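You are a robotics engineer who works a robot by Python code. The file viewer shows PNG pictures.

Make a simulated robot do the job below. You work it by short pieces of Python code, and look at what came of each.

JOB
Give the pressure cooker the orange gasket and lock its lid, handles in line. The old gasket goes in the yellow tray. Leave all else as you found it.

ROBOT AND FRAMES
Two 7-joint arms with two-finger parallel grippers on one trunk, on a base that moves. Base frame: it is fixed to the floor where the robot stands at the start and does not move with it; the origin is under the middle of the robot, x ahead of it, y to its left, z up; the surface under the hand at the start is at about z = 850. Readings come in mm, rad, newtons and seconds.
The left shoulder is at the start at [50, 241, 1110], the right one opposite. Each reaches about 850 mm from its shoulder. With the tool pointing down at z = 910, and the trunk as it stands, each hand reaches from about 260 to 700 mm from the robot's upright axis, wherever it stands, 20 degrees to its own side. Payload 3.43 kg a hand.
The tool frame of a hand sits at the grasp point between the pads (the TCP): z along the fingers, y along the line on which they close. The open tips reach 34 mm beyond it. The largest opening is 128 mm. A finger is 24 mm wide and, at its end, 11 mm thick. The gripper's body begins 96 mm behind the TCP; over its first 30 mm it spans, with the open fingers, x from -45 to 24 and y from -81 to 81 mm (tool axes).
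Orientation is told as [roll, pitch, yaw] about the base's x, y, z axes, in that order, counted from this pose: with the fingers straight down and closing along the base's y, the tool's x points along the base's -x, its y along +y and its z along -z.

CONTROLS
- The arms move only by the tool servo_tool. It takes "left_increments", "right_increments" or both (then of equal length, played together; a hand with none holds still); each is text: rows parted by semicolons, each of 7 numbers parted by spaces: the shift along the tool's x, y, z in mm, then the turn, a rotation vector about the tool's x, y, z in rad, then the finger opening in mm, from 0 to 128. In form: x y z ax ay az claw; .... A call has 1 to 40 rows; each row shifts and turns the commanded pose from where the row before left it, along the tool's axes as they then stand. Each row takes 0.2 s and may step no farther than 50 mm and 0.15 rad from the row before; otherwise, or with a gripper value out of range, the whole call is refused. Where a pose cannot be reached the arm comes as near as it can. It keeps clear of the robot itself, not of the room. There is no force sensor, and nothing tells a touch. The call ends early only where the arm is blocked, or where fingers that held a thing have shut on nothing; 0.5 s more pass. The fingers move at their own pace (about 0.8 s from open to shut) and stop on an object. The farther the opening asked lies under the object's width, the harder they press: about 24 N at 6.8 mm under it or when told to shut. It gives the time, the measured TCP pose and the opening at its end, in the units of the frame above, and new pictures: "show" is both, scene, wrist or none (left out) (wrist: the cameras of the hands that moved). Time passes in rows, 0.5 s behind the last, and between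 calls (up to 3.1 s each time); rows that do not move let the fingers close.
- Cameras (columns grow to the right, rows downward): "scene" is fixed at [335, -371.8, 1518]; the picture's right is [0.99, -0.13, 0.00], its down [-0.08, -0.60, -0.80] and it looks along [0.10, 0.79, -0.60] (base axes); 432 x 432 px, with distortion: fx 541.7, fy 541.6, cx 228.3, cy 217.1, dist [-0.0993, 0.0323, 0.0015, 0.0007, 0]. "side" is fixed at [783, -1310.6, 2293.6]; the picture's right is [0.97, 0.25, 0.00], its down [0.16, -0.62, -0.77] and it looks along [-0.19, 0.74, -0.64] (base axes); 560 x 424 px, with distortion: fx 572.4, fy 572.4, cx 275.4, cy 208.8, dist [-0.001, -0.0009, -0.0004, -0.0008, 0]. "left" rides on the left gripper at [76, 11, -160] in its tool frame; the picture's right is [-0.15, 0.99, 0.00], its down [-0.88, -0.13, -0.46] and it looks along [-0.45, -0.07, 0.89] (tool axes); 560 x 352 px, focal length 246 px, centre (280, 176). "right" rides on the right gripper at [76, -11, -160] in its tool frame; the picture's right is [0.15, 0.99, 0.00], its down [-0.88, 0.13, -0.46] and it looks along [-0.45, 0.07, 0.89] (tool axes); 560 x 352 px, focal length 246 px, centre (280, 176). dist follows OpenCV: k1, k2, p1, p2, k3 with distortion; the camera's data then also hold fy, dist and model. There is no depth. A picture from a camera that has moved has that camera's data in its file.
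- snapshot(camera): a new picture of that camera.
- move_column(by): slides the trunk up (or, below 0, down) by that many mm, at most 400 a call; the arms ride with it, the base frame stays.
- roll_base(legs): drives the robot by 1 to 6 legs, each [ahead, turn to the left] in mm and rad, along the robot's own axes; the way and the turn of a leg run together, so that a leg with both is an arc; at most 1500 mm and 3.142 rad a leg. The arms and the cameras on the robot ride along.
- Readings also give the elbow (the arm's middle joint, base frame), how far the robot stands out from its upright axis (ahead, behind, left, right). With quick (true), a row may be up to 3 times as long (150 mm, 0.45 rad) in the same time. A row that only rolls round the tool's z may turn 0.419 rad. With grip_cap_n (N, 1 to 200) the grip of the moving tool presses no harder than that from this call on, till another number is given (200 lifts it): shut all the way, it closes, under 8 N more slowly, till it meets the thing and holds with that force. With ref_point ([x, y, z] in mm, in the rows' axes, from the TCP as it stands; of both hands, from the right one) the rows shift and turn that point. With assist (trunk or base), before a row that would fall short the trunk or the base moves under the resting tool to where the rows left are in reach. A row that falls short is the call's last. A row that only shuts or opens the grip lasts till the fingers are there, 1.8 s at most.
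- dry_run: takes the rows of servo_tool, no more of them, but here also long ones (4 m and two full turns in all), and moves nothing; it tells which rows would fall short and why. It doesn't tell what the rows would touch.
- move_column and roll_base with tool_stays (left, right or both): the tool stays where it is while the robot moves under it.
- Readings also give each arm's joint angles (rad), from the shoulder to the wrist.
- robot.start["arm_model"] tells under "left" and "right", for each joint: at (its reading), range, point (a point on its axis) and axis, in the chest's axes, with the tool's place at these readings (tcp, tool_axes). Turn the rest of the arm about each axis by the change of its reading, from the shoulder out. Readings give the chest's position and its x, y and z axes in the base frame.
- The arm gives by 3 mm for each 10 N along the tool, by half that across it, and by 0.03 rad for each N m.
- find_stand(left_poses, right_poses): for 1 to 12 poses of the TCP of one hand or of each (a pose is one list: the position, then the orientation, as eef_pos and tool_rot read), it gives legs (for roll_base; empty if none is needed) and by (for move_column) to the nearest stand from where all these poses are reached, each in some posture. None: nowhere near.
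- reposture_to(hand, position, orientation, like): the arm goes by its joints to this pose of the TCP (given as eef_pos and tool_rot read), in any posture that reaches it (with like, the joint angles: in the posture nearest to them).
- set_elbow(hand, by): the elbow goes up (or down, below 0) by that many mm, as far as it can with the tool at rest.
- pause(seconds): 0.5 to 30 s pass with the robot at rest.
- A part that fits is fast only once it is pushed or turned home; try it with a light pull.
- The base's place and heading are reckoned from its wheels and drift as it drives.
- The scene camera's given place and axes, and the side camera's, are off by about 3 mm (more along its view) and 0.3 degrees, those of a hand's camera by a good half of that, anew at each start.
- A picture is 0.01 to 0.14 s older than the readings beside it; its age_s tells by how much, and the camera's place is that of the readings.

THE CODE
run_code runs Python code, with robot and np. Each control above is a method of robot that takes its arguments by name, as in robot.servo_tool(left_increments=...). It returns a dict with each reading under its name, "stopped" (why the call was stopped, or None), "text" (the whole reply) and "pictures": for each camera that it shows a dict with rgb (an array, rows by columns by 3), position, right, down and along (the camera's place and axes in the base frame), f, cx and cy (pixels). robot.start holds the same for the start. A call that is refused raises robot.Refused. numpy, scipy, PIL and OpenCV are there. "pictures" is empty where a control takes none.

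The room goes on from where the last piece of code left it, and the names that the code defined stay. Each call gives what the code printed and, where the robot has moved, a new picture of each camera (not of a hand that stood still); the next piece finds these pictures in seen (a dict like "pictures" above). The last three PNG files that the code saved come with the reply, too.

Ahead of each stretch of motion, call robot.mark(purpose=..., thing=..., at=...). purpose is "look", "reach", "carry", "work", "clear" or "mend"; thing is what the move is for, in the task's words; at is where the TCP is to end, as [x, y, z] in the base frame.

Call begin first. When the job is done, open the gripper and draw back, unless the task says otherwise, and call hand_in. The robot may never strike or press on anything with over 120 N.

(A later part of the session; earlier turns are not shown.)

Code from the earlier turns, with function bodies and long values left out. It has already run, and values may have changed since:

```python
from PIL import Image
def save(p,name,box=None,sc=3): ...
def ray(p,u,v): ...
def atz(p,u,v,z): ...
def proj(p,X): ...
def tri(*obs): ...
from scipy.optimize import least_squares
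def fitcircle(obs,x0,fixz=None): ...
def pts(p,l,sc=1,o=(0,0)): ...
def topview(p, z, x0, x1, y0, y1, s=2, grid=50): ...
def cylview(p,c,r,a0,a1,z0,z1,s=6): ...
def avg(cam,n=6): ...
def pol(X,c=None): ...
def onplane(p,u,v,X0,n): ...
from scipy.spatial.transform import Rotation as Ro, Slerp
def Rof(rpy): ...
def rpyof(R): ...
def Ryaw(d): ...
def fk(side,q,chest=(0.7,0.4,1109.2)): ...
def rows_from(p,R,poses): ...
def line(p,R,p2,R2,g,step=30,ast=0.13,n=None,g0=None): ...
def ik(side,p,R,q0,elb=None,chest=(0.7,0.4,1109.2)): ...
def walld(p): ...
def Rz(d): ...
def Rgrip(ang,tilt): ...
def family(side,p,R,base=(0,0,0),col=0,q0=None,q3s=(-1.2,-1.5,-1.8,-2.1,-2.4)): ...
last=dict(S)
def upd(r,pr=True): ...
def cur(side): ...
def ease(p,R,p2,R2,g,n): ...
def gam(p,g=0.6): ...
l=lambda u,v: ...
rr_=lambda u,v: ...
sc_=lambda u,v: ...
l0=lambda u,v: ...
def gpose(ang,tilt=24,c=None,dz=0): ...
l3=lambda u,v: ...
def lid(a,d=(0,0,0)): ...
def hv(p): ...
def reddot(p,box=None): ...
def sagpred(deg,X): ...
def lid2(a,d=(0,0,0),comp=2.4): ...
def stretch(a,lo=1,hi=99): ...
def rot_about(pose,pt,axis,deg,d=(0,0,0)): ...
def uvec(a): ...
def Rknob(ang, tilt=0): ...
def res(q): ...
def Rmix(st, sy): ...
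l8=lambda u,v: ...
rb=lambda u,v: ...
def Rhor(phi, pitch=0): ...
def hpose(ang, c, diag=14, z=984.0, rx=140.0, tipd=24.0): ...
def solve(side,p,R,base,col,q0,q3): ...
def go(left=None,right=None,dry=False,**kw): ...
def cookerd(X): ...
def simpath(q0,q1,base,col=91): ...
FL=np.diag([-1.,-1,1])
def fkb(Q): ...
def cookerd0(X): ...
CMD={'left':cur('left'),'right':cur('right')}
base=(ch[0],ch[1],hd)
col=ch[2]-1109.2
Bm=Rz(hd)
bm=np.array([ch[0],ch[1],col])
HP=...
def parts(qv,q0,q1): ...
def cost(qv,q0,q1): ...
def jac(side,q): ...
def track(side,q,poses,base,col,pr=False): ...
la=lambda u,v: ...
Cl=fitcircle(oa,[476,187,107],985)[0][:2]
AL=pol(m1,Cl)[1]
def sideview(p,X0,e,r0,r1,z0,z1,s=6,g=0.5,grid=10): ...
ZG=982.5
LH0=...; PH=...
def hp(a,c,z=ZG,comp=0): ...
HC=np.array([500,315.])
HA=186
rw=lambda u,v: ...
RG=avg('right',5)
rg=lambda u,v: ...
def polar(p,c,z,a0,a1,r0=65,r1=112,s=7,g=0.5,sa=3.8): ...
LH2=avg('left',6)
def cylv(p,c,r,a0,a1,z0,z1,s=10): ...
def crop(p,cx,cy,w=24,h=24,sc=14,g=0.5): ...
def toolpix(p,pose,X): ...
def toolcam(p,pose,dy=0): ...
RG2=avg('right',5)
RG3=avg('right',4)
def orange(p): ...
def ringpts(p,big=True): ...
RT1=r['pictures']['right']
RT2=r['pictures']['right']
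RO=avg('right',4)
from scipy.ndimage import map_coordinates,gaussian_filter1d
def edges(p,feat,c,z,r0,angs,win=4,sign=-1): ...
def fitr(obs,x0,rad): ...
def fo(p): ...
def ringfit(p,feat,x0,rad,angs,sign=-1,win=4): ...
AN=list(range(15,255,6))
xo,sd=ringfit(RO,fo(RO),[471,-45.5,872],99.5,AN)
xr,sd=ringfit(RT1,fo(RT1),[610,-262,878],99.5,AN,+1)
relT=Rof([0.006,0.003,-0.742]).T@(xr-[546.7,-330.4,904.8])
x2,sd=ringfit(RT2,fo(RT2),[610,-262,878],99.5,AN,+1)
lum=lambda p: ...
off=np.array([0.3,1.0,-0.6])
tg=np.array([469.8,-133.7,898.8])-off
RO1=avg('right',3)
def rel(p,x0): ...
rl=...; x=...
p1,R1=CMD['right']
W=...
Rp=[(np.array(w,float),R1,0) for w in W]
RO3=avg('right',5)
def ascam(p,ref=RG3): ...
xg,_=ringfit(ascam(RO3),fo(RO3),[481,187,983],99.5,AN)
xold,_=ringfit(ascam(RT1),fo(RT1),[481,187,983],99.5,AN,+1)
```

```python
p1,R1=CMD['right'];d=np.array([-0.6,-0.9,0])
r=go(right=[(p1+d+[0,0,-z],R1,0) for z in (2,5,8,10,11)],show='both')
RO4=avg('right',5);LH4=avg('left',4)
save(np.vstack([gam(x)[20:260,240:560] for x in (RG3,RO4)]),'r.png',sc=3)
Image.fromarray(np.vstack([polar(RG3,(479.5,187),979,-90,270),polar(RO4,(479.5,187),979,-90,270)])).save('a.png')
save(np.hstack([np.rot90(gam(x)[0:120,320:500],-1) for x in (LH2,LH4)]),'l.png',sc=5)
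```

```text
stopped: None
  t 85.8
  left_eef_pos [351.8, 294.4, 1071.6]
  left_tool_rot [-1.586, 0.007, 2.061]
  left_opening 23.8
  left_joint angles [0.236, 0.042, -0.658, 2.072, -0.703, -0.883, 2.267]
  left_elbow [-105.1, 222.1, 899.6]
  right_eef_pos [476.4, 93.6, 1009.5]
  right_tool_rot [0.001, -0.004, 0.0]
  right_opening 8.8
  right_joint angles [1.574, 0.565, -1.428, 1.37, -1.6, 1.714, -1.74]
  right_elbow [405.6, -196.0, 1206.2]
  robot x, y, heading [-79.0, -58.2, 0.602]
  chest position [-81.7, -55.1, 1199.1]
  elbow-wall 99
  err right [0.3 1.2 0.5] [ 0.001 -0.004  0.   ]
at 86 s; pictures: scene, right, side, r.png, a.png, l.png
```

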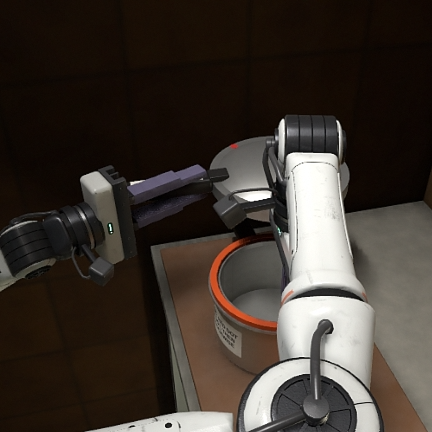

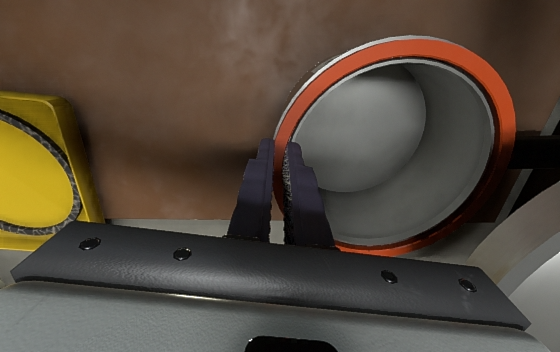

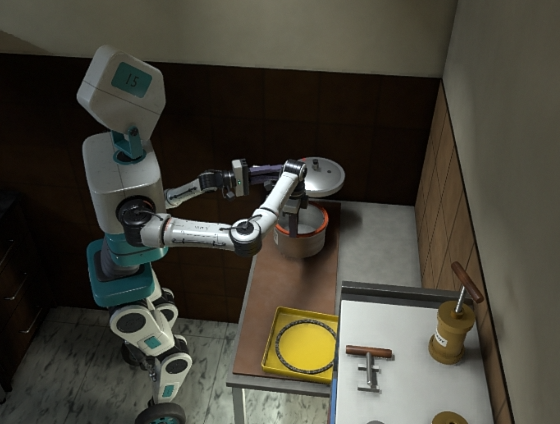

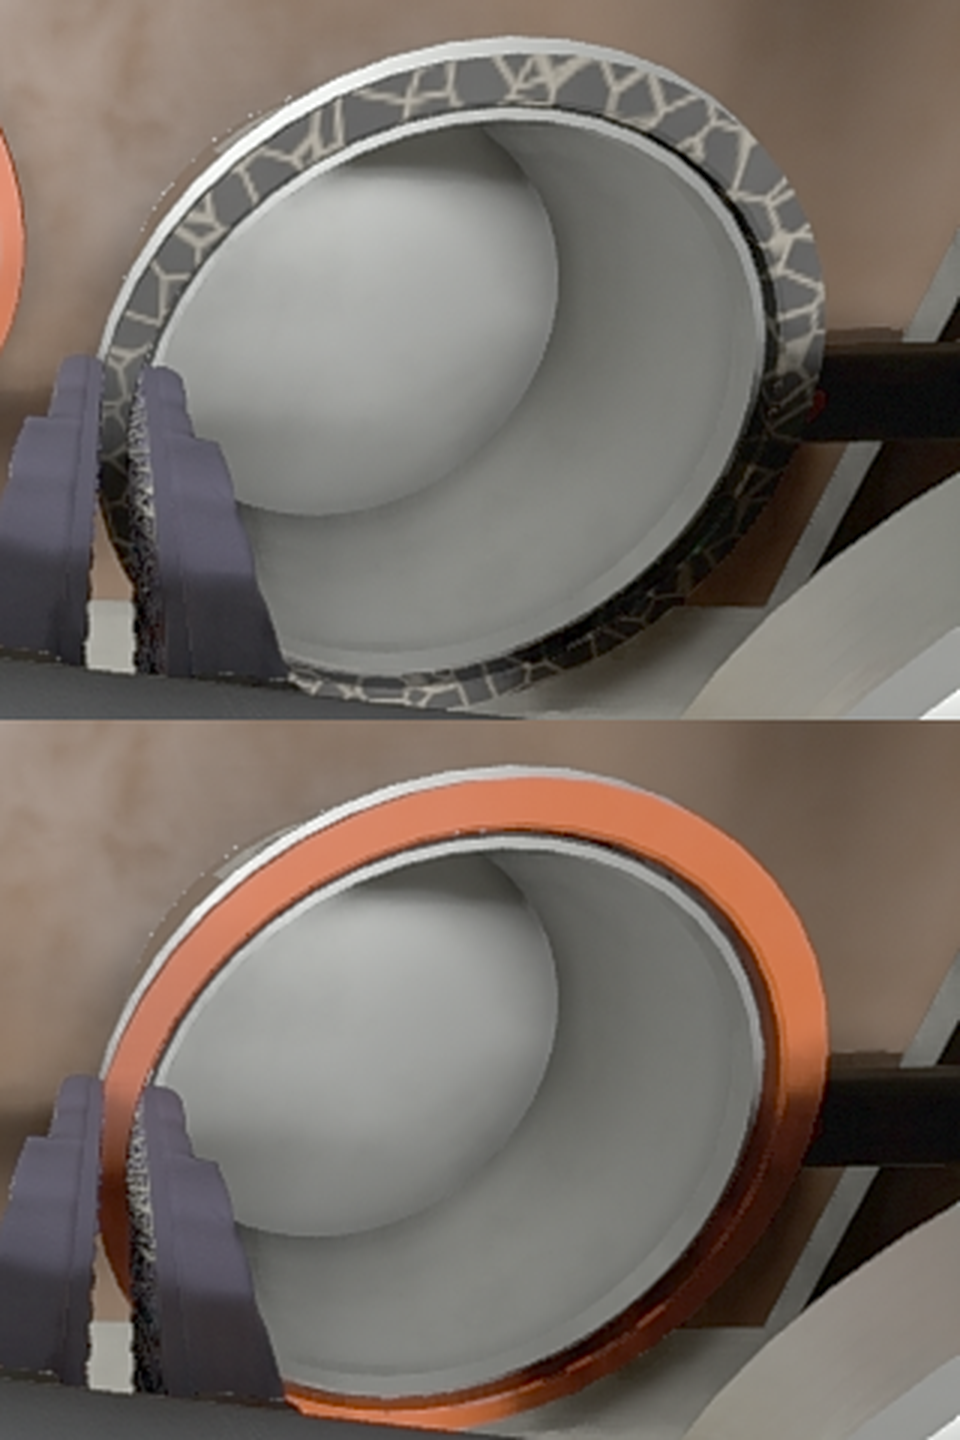

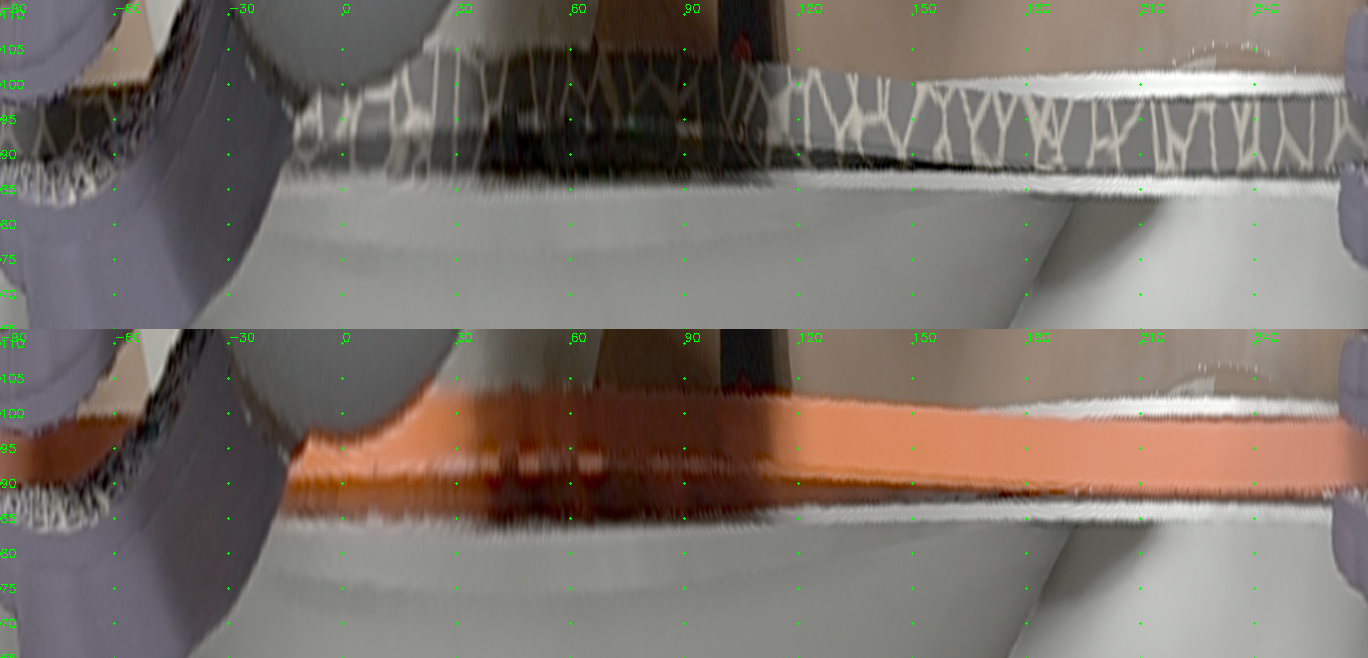

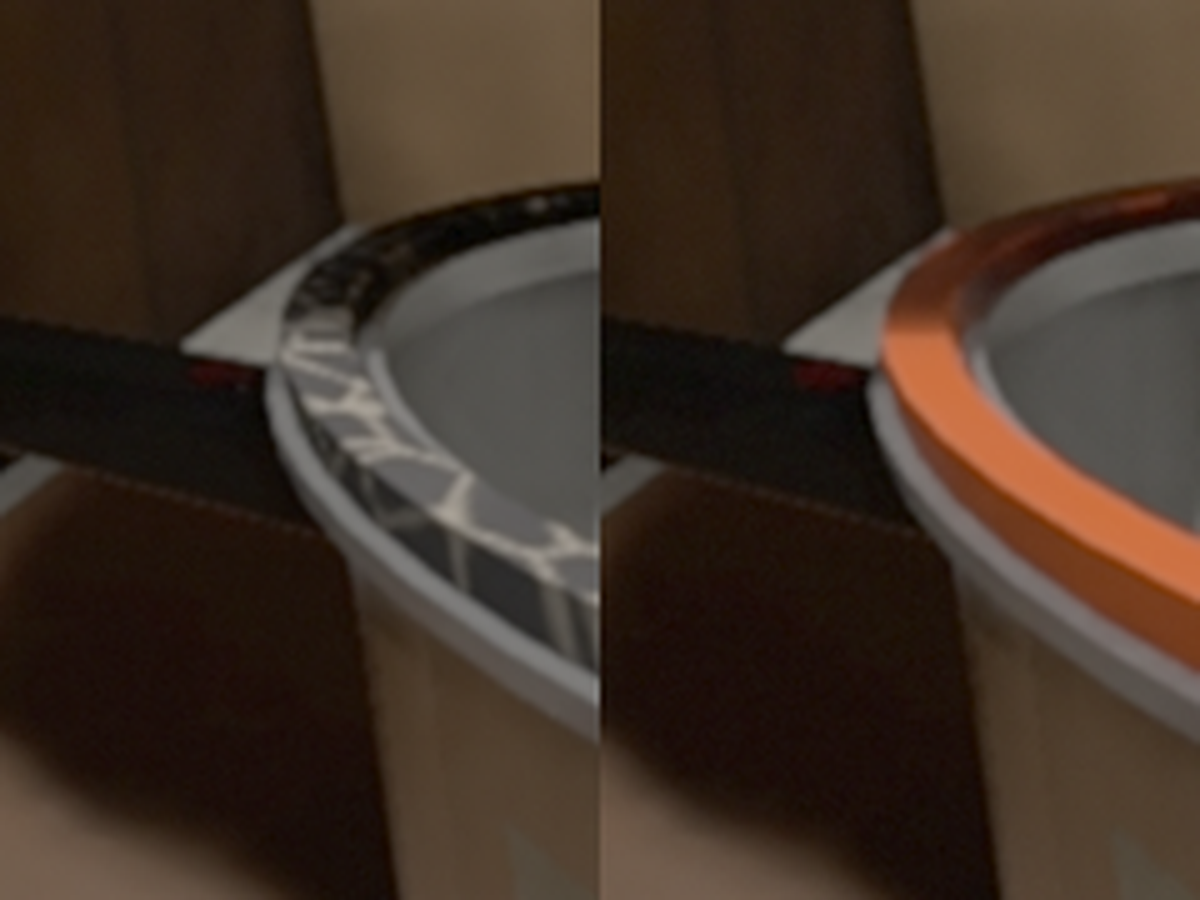

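```python
p1,R1=CMD['right'];p2=p1+[0,0,-1.7]
r=go(right=[(p2,R1,0),(p2,R1,0)])
robot.mark(purpose='clear',thing='orange gasket',at=[450,30,1075])
Rp=[(p2,R1,17),(p2+[0,0,4],R1,17),(p2+[0,0,14],R1,17),(p2+[-3,-6,32],Ryaw(-1),50),(p2+[-10,-22,50],Ryaw(-3),50),(p2+[-19,-44,62],Ryaw(-6),50),(np.array([450,30,1075.]),Ryaw(-8),50)]
r=go(right=Rp,show='both')
RO5=avg('right',5);LH4=avg('left',4)
print(ringfit(RO5,fo(RO5),[480,187,983],99.5,list(range(30,270,6))))
save(gam(RO5),'r.png',box=(290,50,560,270),sc=5)
save(np.hstack([np.rot90(gam(x)[0:140,210:500],-1) for x in (LH2,LH4)]),'l.png',sc=4.2)
```

```text
stopped: None
  t 86.3
  left_eef_pos [351.6, 294.3, 1071.7]
  left_tool_rot [-1.586, 0.007, 2.061]
  left_opening 23.8
  left_joint angles [0.234, 0.042, -0.658, 2.072, -0.703, -0.883, 2.267]
  left_elbow [-105.1, 222.1, 899.6]
  right_eef_pos [476.5, 93.6, 1009.5]
  right_tool_rot [0.001, -0.002, 0.0]
  right_opening 8.8
  right_joint angles [1.574, 0.565, -1.426, 1.368, -1.599, 1.712, -1.74]
  right_elbow [405.6, -196.0, 1206.2]
  robot x, y, heading [-79.0, -58.2, 0.602]
  chest position [-81.9, -55.3, 1199.1]
  elbow-wall 99
  err right [0.4 1.2 2.2] [ 0.001 -0.002  0.   ]
stopped: None
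  t 88.6
  left_eef_pos [352.6, 293.9, 1071.1]
  left_tool_rot [-1.584, 0.007, 2.061]
  left_opening 23.8
  left_joint angles [0.234, 0.042, -0.658, 2.07, -0.703, -0.881, 2.267]
  left_elbow [-105.1, 222.1, 899.6]
  right_eef_pos [450.7, 31.6, 1073.9]
  right_tool_rot [-0.001, -0.002, -0.142]
  right_opening 49.8
  right_joint angles [1.726, 0.759, -1.442, 1.614, -1.445, 1.801, -1.522]
  right_elbow [402.4, -256.3, 1239.0]
  robot x, y, heading [-79.0, -58.2, 0.602]
  chest position [-81.4, -55.0, 1199.3]
  elbow-wall 99
  err right [ 0.7  1.6 -1.1] [-0.001 -0.002 -0.002]
(array([478.65394245, 187.13384035, 980.82578395]), 0.2712592066003896)
at 89 s; pictures: scene, right, side, r.png, l.png
```

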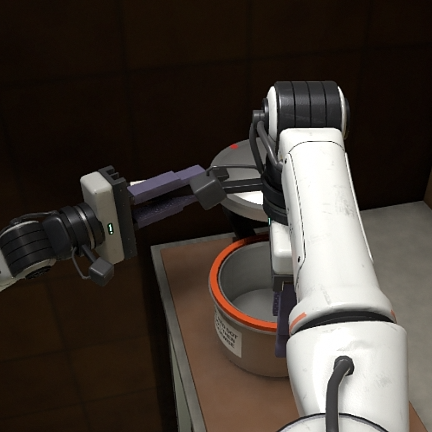

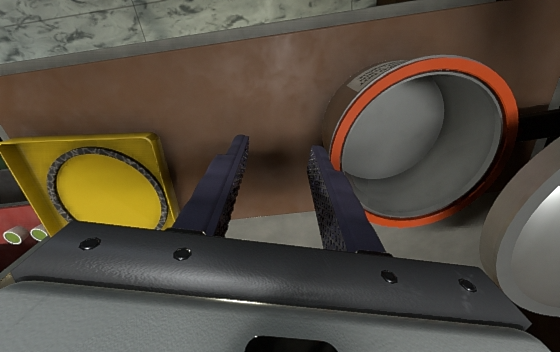

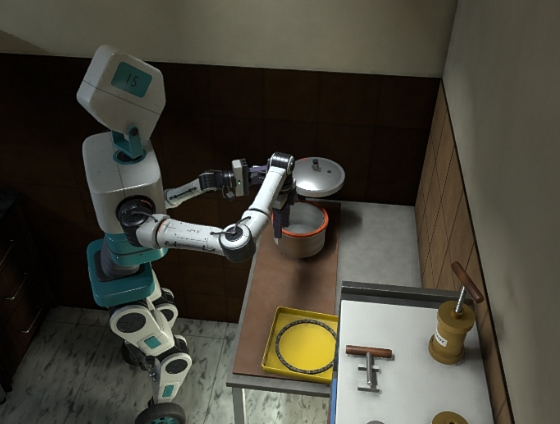

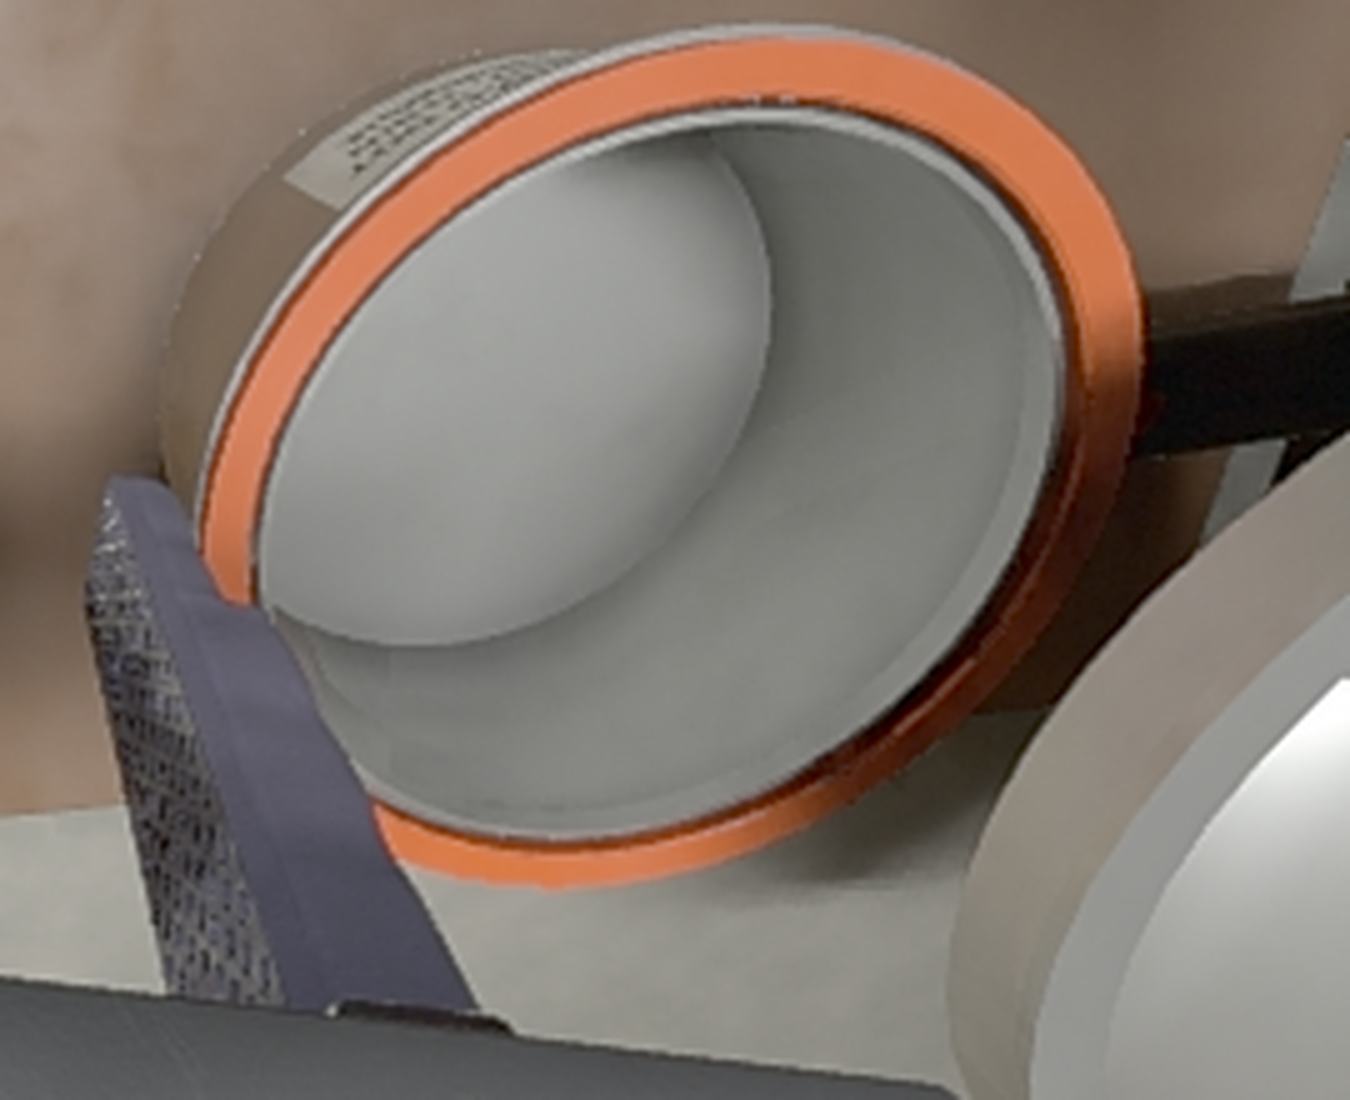

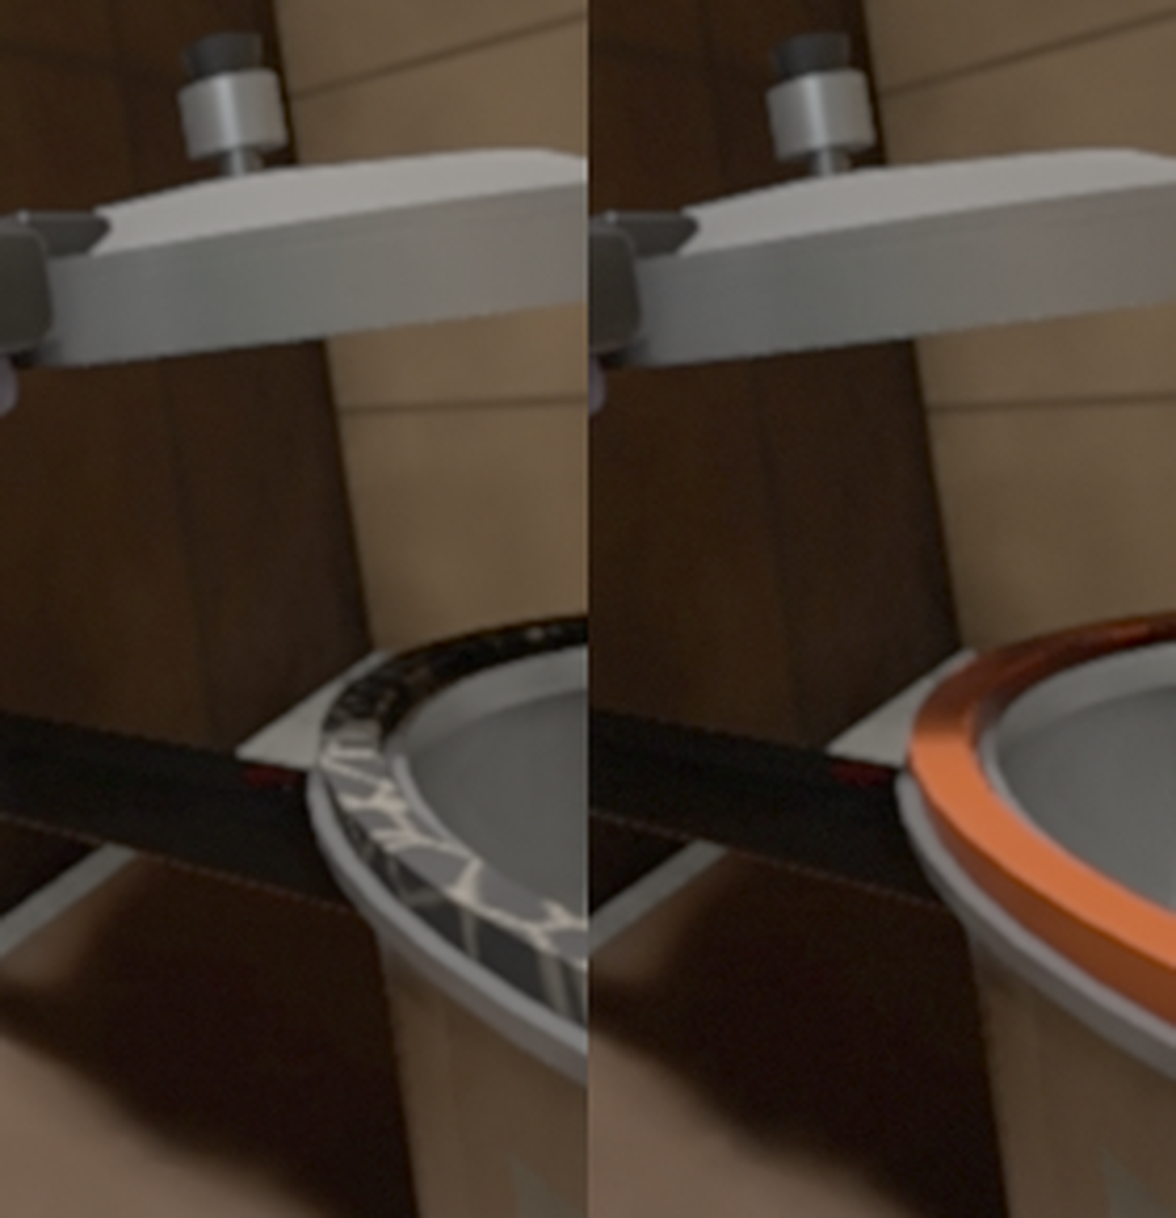

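```python
AP=160.3
robot.mark(purpose='carry',thing='lid of the pressure cooker (set on, dot to dot)',at=hp(AP,Cl)[0].round().tolist())
Lp=[]
for s,z in ((0.04,92),(0.13,90),(0.26,86),(0.41,80),(0.56,73),(0.7,65),(0.82,56),(0.91,47),(0.97,38),(1,30),(1,25)):
    Lp.append((*hp(HA+(AP-HA)*s,HC+(Cl-HC)*s,ZG+z,1),0))
q=track('left',last['left_joint angles'],Lp,base,col,2);el=Bm@fk('left',q)[2][3]+bm
q2_=track('left',q,[(*hp(AP,Cl,ZG+z),0) for z in (15,5,-2)],base,col,2)
if walld(el)-64>18 and go(Lp,dry=True):
    r=go(Lp,show='both')
```

```text
[ 352.  290. 1074.] [ 0.24  0.05 -0.66  2.08 -0.68 -0.88  2.25] [-103.  225.  902.] 96
   [ 346.  277. 1068.] [ 0.23  0.13 -0.68  2.13 -0.57 -0.83  2.24] [-121.  243.  902.] 76
   [ 340.  258. 1056.] [ 0.22  0.24 -0.69  2.16 -0.44 -0.74  2.24] [-144.  267.  905.] 49
   [ 336.  242. 1038.] [ 0.21  0.32 -0.72  2.15 -0.35 -0.62  2.26] [-162.  287.  911.] 27
   [ 335.  232. 1020.] [ 0.2   0.37 -0.73  2.12 -0.33 -0.52  2.27] [-172.  295.  914.] 18
   [ 335.  230. 1008.] [ 0.18  0.37 -0.73  2.09 -0.34 -0.47  2.28] [-178.  292.  912.] 21
   [335. 230. 998.] [ 0.17  0.37 -0.73  2.07 -0.35 -0.47  2.27] [-180.  291.  912.] 21
   [335. 230. 980.] [ 0.13  0.35 -0.72  2.03 -0.38 -0.41  2.28] [-186.  281.  908.] 30
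dry: every row is in reach
stopped: None
  t 91.9
  left_eef_pos [334.3, 229.9, 1006.3]
  left_tool_rot [-1.589, 0.009, 1.618]
  left_opening 23.8
  left_joint angles [0.159, 0.361, -0.719, 2.084, -0.354, -0.459, 2.276]
  left_elbow [-178.1, 287.7, 910.7]
  right_eef_pos [450.7, 32.0, 1074.0]
  right_tool_rot [-0.002, -0.001, -0.142]
  right_opening 49.8
  right_joint angles [1.726, 0.756, -1.44, 1.609, -1.445, 1.805, -1.524]
  right_elbow [403.2, -257.8, 1237.1]
  robot x, y, heading [-79.0, -58.2, 0.602]
  chest position [-81.4, -55.1, 1199.3]
  elbow-wall 25
  err left [-1.  -0.1 -1.2] [-0.002 -0.002  0.007]
at 92 s; pictures: scene, left, side
```

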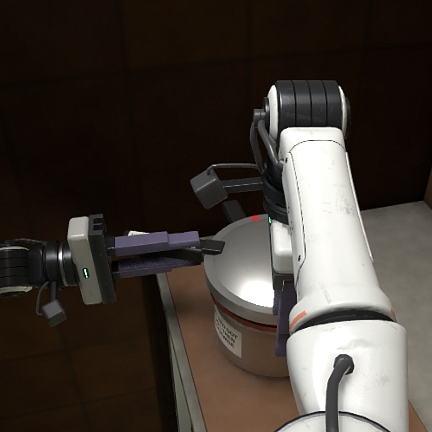

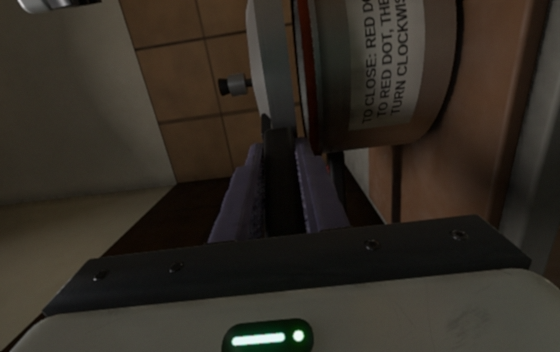

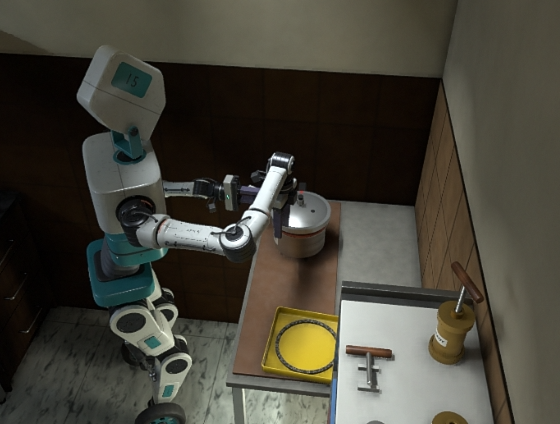

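```python
def lidnow():
    p,R=cur('left');Rr=R@PH[1].T;c=p+Rr@(np.r_[Cl,985]-PH[0]);w=np.degrees(Ro.from_matrix(Rr).as_rotvec())
    print('lid centre',c.round(1),'tilt',w[:2].round(2),'handle',round(AL+w[2],1));return c,w
lidnow()
RO6=avg('right',4);LH5=avg('left',4)
save(gam(RO6),'r.png',box=(290,50,560,270),sc=5)
Image.fromarray(polar(RO6,(478.65,187.1),1011.5,-90,270,85,125)).save('a.png')
save(np.rot90(gam(LH5)[0:240,210:480],-1),'l.png',sc=4)
```

```text
lid centre [ 478.1  187.1 1013.1] tilt [-0.29 -1.01] handle 160.8
at 92 s; pictures: r.png, a.png, l.png
```

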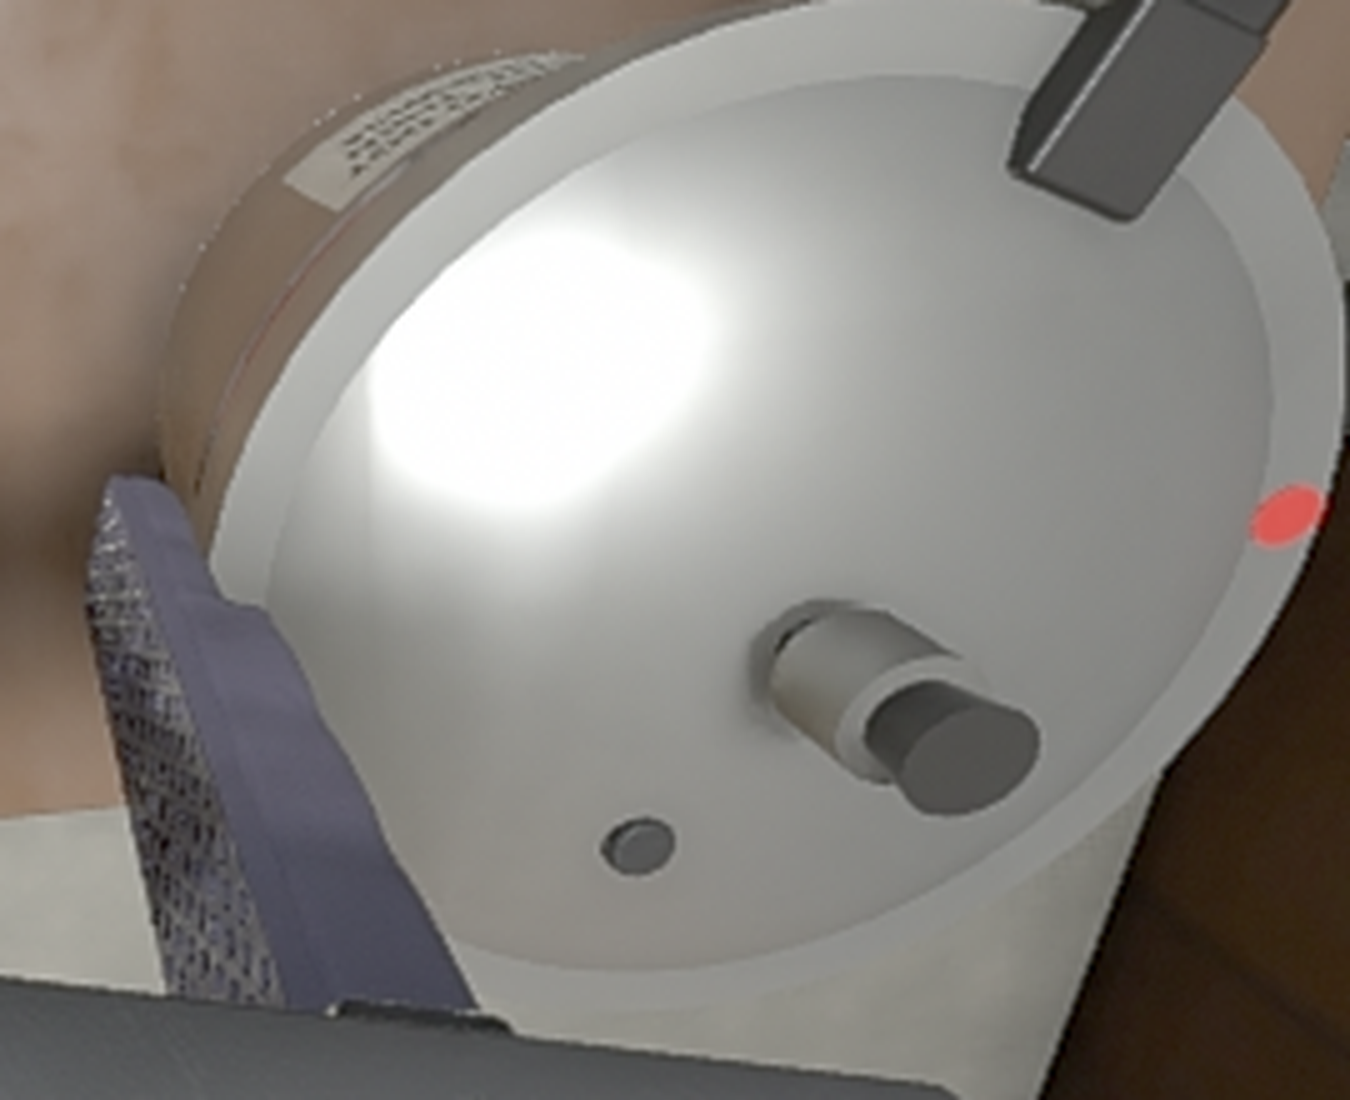

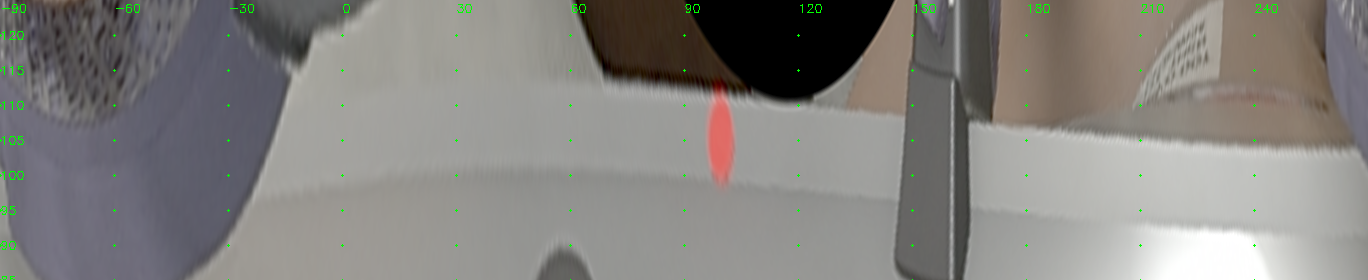

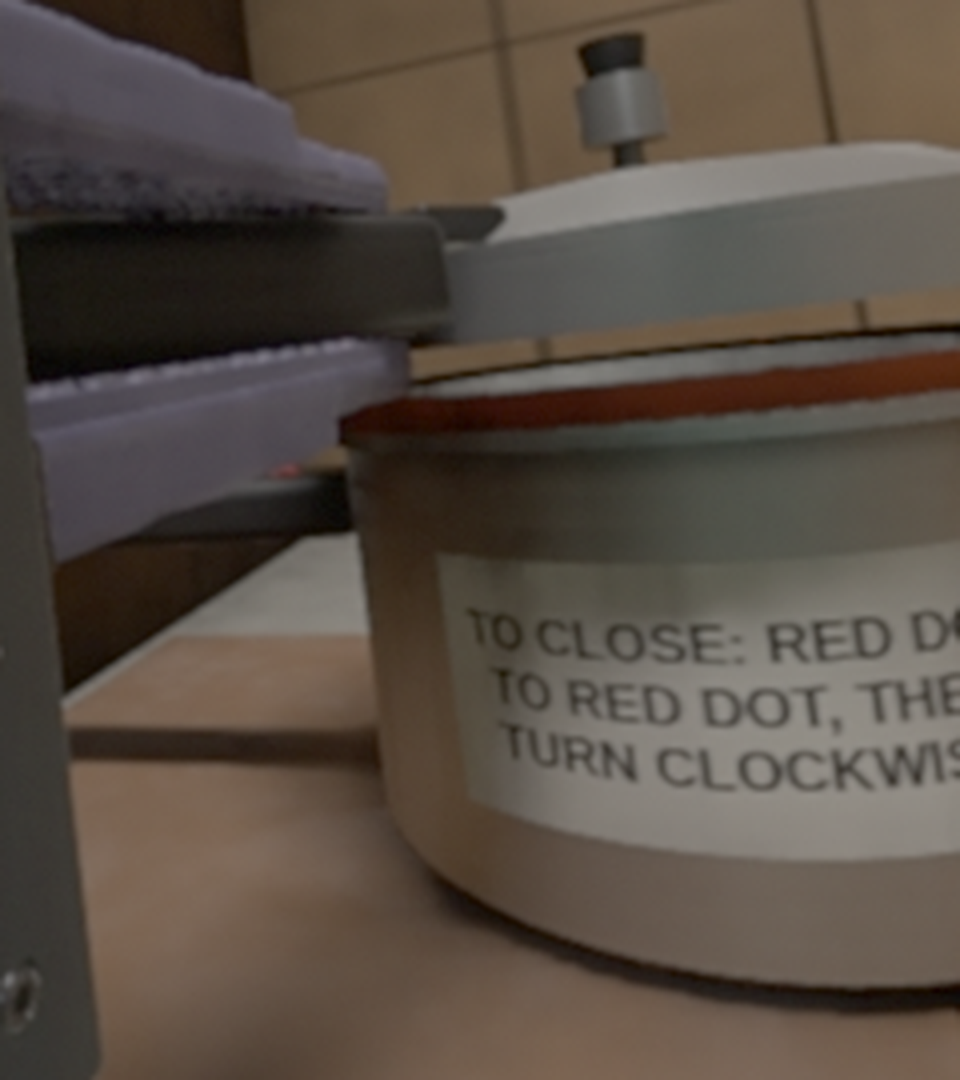

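```python
Cc=Cl+[-1,-1.6]
Lp=[(*hp(AP,Cc,ZG+z,c),0) for z,c in ((22,0.5),(18,0.1),(14,0.1),(10,0.1),(6,0.1),(3,0),(0.5,0),(-1.5,-0.2))]
r=go(Lp,show='both');lidnow()
RO6=avg('right',4);LH5=avg('left',4)
save(gam(RO6),'r.png',box=(290,30,560,260),sc=5)
Image.fromarray(polar(RO6,(478.65,187.1),986,-90,270,85,125)).save('a.png')
save(np.hstack([np.rot90(gam(x)[0:240,210:440],-1) for x in (LH0,LH5)]),'l.png',sc=3)
```

```text
stopped: None
  t 93.8
  left_eef_pos [332.6, 229.0, 981.7]
  left_tool_rot [-1.571, 0.001, 1.613]
  left_opening 23.8
  left_joint angles [0.115, 0.349, -0.709, 2.04, -0.38, -0.405, 2.267]
  left_elbow [-187.4, 276.2, 907.9]
  right_eef_pos [450.7, 31.8, 1074.1]
  right_tool_rot [-0.001, -0.001, -0.142]
  right_opening 49.8
  right_joint angles [1.726, 0.756, -1.44, 1.609, -1.445, 1.805, -1.524]
  right_elbow [402.4, -257.0, 1240.0]
  robot x, y, heading [-78.9, -58.2, 0.602]
  chest position [-81.4, -55.3, 1199.4]
  elbow-wall 35
  err left [-1.7  0.6  0.7] [-0.002 -0.004  0.002]
lid centre [476.3 185.4 985.5] tilt [0.05 0.06] handle 160.5
at 94 s; pictures: scene, left, side, r.png, a.png, l.png
```

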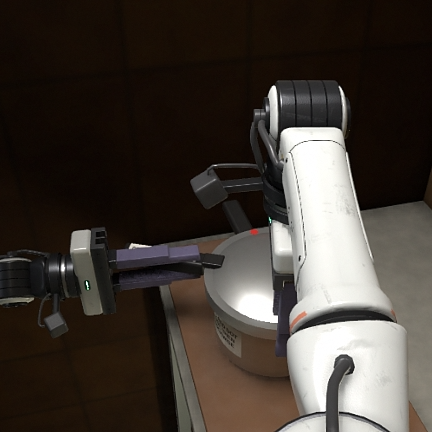

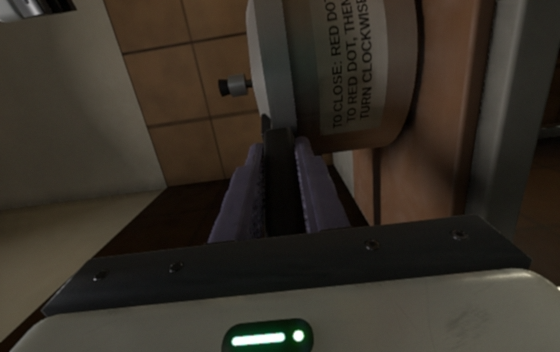

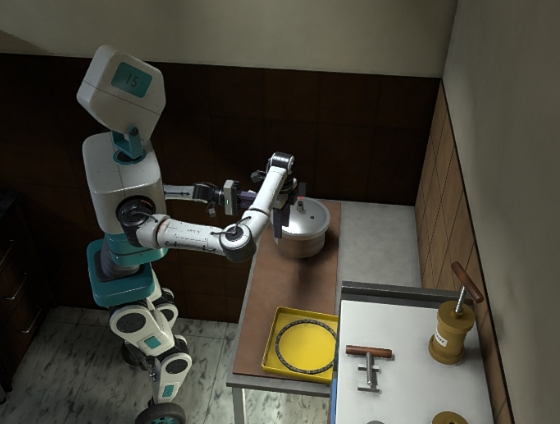

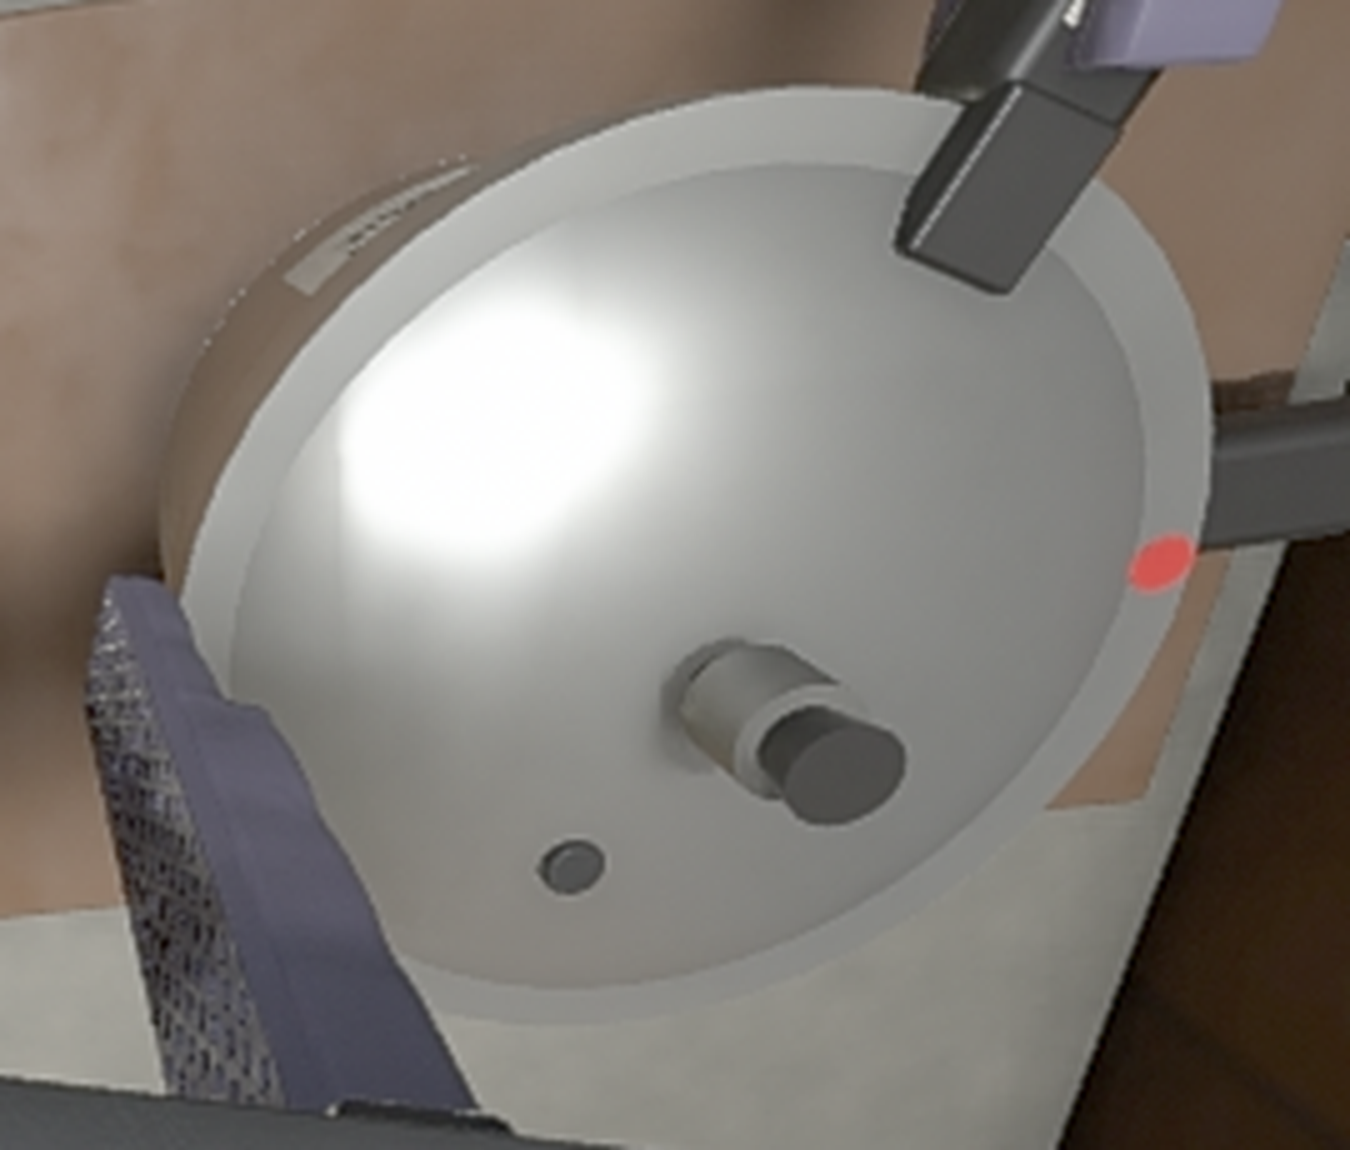

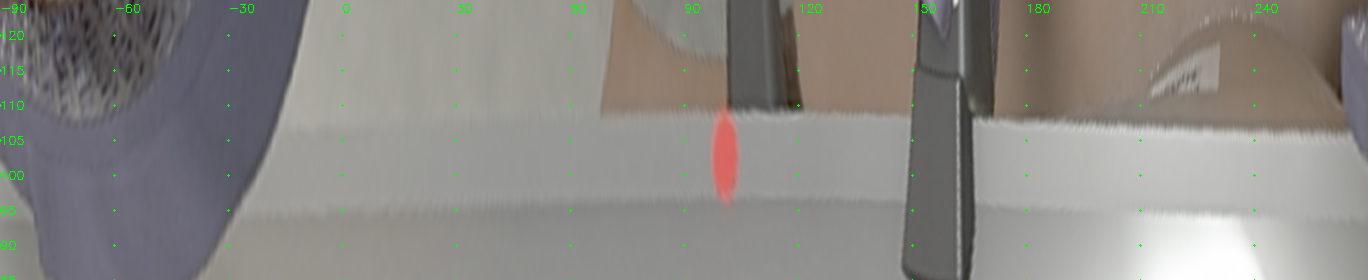

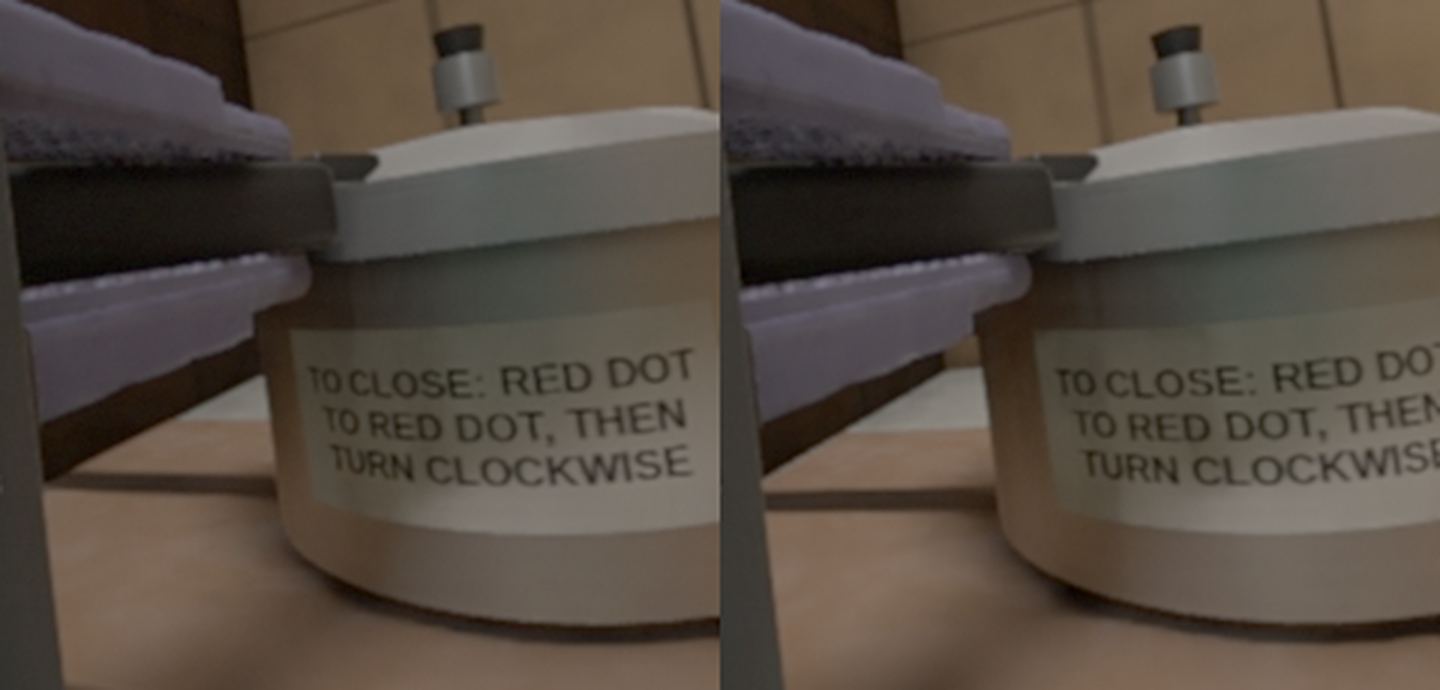

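```python
pL,RL=CMD['left']
pLe=np.array([287,166,983.]);RLe=Rhor(-1)@FL
CRt=np.array([477.6,187.6])
def gR(a,dz=0,c=None):
    p,R=gpose(a,24,CRt if c is None else c,dz);return p,R@FL
ph_,Rh_=gR(160.5,48)
Lp=[(pL+[0,0,1],RL,56)]+ease(pL+[0,0,1],RL,pLe,RLe,56,5)+[(pLe,RLe,56)]*5
pR,RR=CMD['right']
Rp=[(pR,RR,50)]+ease(pR,RR,ph_,Rh_,50,10)
for k in range(1,11): Rp[k][0][2]+=14*np.sin(np.pi*k/10)
track('left',last['left_joint angles'],Lp[:6],base,col,2)
track('right',last['right_joint angles'],Rp+[(*gR(a),0) for a in range(160,95,-4)],base,col,5)
print([round(cookerd0(p+HP@R.T).min()) for p,R,g in Rp])
if go(Lp,Rp,dry=True) and go(right=Rp+[(*gR(a),50) for a in range(160,95,-4)],left=Lp+[Lp[-1]]*17,dry=True):
    robot.mark(purpose='clear',thing='lid handle of the pressure cooker (left hand)',at=pLe.tolist())
    r=go(Lp[:1])
    robot.mark(purpose='reach',thing='lid handle of the pressure cooker (right hand; the left draws back)',at=gR(160.5)[0].round().tolist())
    r=go(Lp[1:],Rp[1:],show='both')
    RH=avg('right',4);LH6=avg('left',4)
    save(gam(RH),'r.png',box=(120,0,440,250),sc=4)
    save(np.rot90(gam(LH6)[0:240,100:440],-1),'l.png',sc=3)
```

```text
[334. 228. 982.] [ 0.13  0.35 -0.72  2.04 -0.37 -0.42  2.26] [-186.  280.  908.] 31
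   [317. 205. 982.] [ 0.06  0.35 -0.74  2.1  -0.41 -0.43  2.25] [-202.  269.  905.] 40
   [294. 175. 983.] [-0.02  0.35 -0.77  2.18 -0.46 -0.43  2.23] [-222.  254.  903.] 53
   [287. 166. 983.] [-0.05  0.35 -0.78  2.2  -0.48 -0.43  2.22] [-228.  249.  902.] 57
   [ 450.   30. 1075.] [ 1.73  0.76 -1.44  1.62 -1.44  1.81 -1.53] [ 403. -258. 1239.] 640
   [ 409.  128. 1077.] [ 1.69  0.49 -1.41  1.32 -1.31  1.77 -1.41] [ 400. -172. 1236.] 555
   [ 369.  226. 1050.] [ 1.61  0.21 -1.38  0.97 -1.24  1.69 -1.39] [ 375.  -90. 1214.] 470
   [ 384.  256. 1002.] [ 1.53  0.2  -1.42  0.95 -1.3   1.5  -1.17] [ 374.  -87. 1191.] 467
   [ 413.  283. 1002.] [ 1.55  0.18 -1.44  0.89 -1.35  1.38 -0.87] [ 371.  -80. 1194.] 460
   [ 450.  300. 1002.] [ 1.57  0.16 -1.48  0.84 -1.42  1.28 -0.56] [ 368.  -74. 1199.] 454
   [ 466.  303. 1002.] [ 1.57  0.15 -1.5   0.82 -1.45  1.25 -0.43] [ 367.  -73. 1202.] 452
[52, 54, 49, 42, 38, 35, 32, 33, 34, 31, 20]
dry: every row is in reach
dry: every row is in reach
stopped: None
  t 95.6
  left_eef_pos [332.9, 228.4, 980.7]
  left_tool_rot [-1.573, 0.001, 1.613]
  left_opening 55.9
  left_joint angles [0.11, 0.346, -0.707, 2.039, -0.382, -0.4, 2.265]
  left_elbow [-190.1, 275.2, 909.3]
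  right_eef_pos [450.3, 31.9, 1074.3]
  right_tool_rot [-0.001, -0.001, -0.142]
  right_opening 49.8
  right_joint angles [1.726, 0.756, -1.44, 1.609, -1.445, 1.805, -1.524]
  right_elbow [403.9, -256.7, 1240.2]
  robot x, y, heading [-79.0, -58.2, 0.602]
  chest position [-81.9, -55.3, 1199.3]
  elbow-wall 35
  err left [-1.4 -0.  -1.3] [-0.002 -0.006  0.002]
stopped: None
  t 98.2
  left_eef_pos [285.5, 164.9, 981.8]
  left_tool_rot [-1.57, 0.003, 1.559]
  left_opening 55.9
  left_joint angles [-0.058, 0.351, -0.777, 2.197, -0.499, -0.426, 2.243]
  left_elbow [-228.8, 247.8, 905.4]
  right_eef_pos [369.3, 227.5, 1049.8]
  right_tool_rot [0.001, 0.423, -0.336]
  right_opening 49.8
  right_joint angles [1.597, 0.201, -1.367, 0.955, -1.251, 1.693, -1.393]
  right_elbow [374.5, -90.0, 1214.4]
  robot x, y, heading [-79.0, -58.2, 0.602]
  chest position [-81.9, -55.4, 1199.5]
  elbow-wall 58
  err left [-1.5 -1.1 -1.2] [-0.003  0.001  0.006]
  err right [ 0.6  1.3 -0.6] [0.002 0.004 0.004]
at 98 s; pictures: scene, right, left, side, r.png, l.png
```

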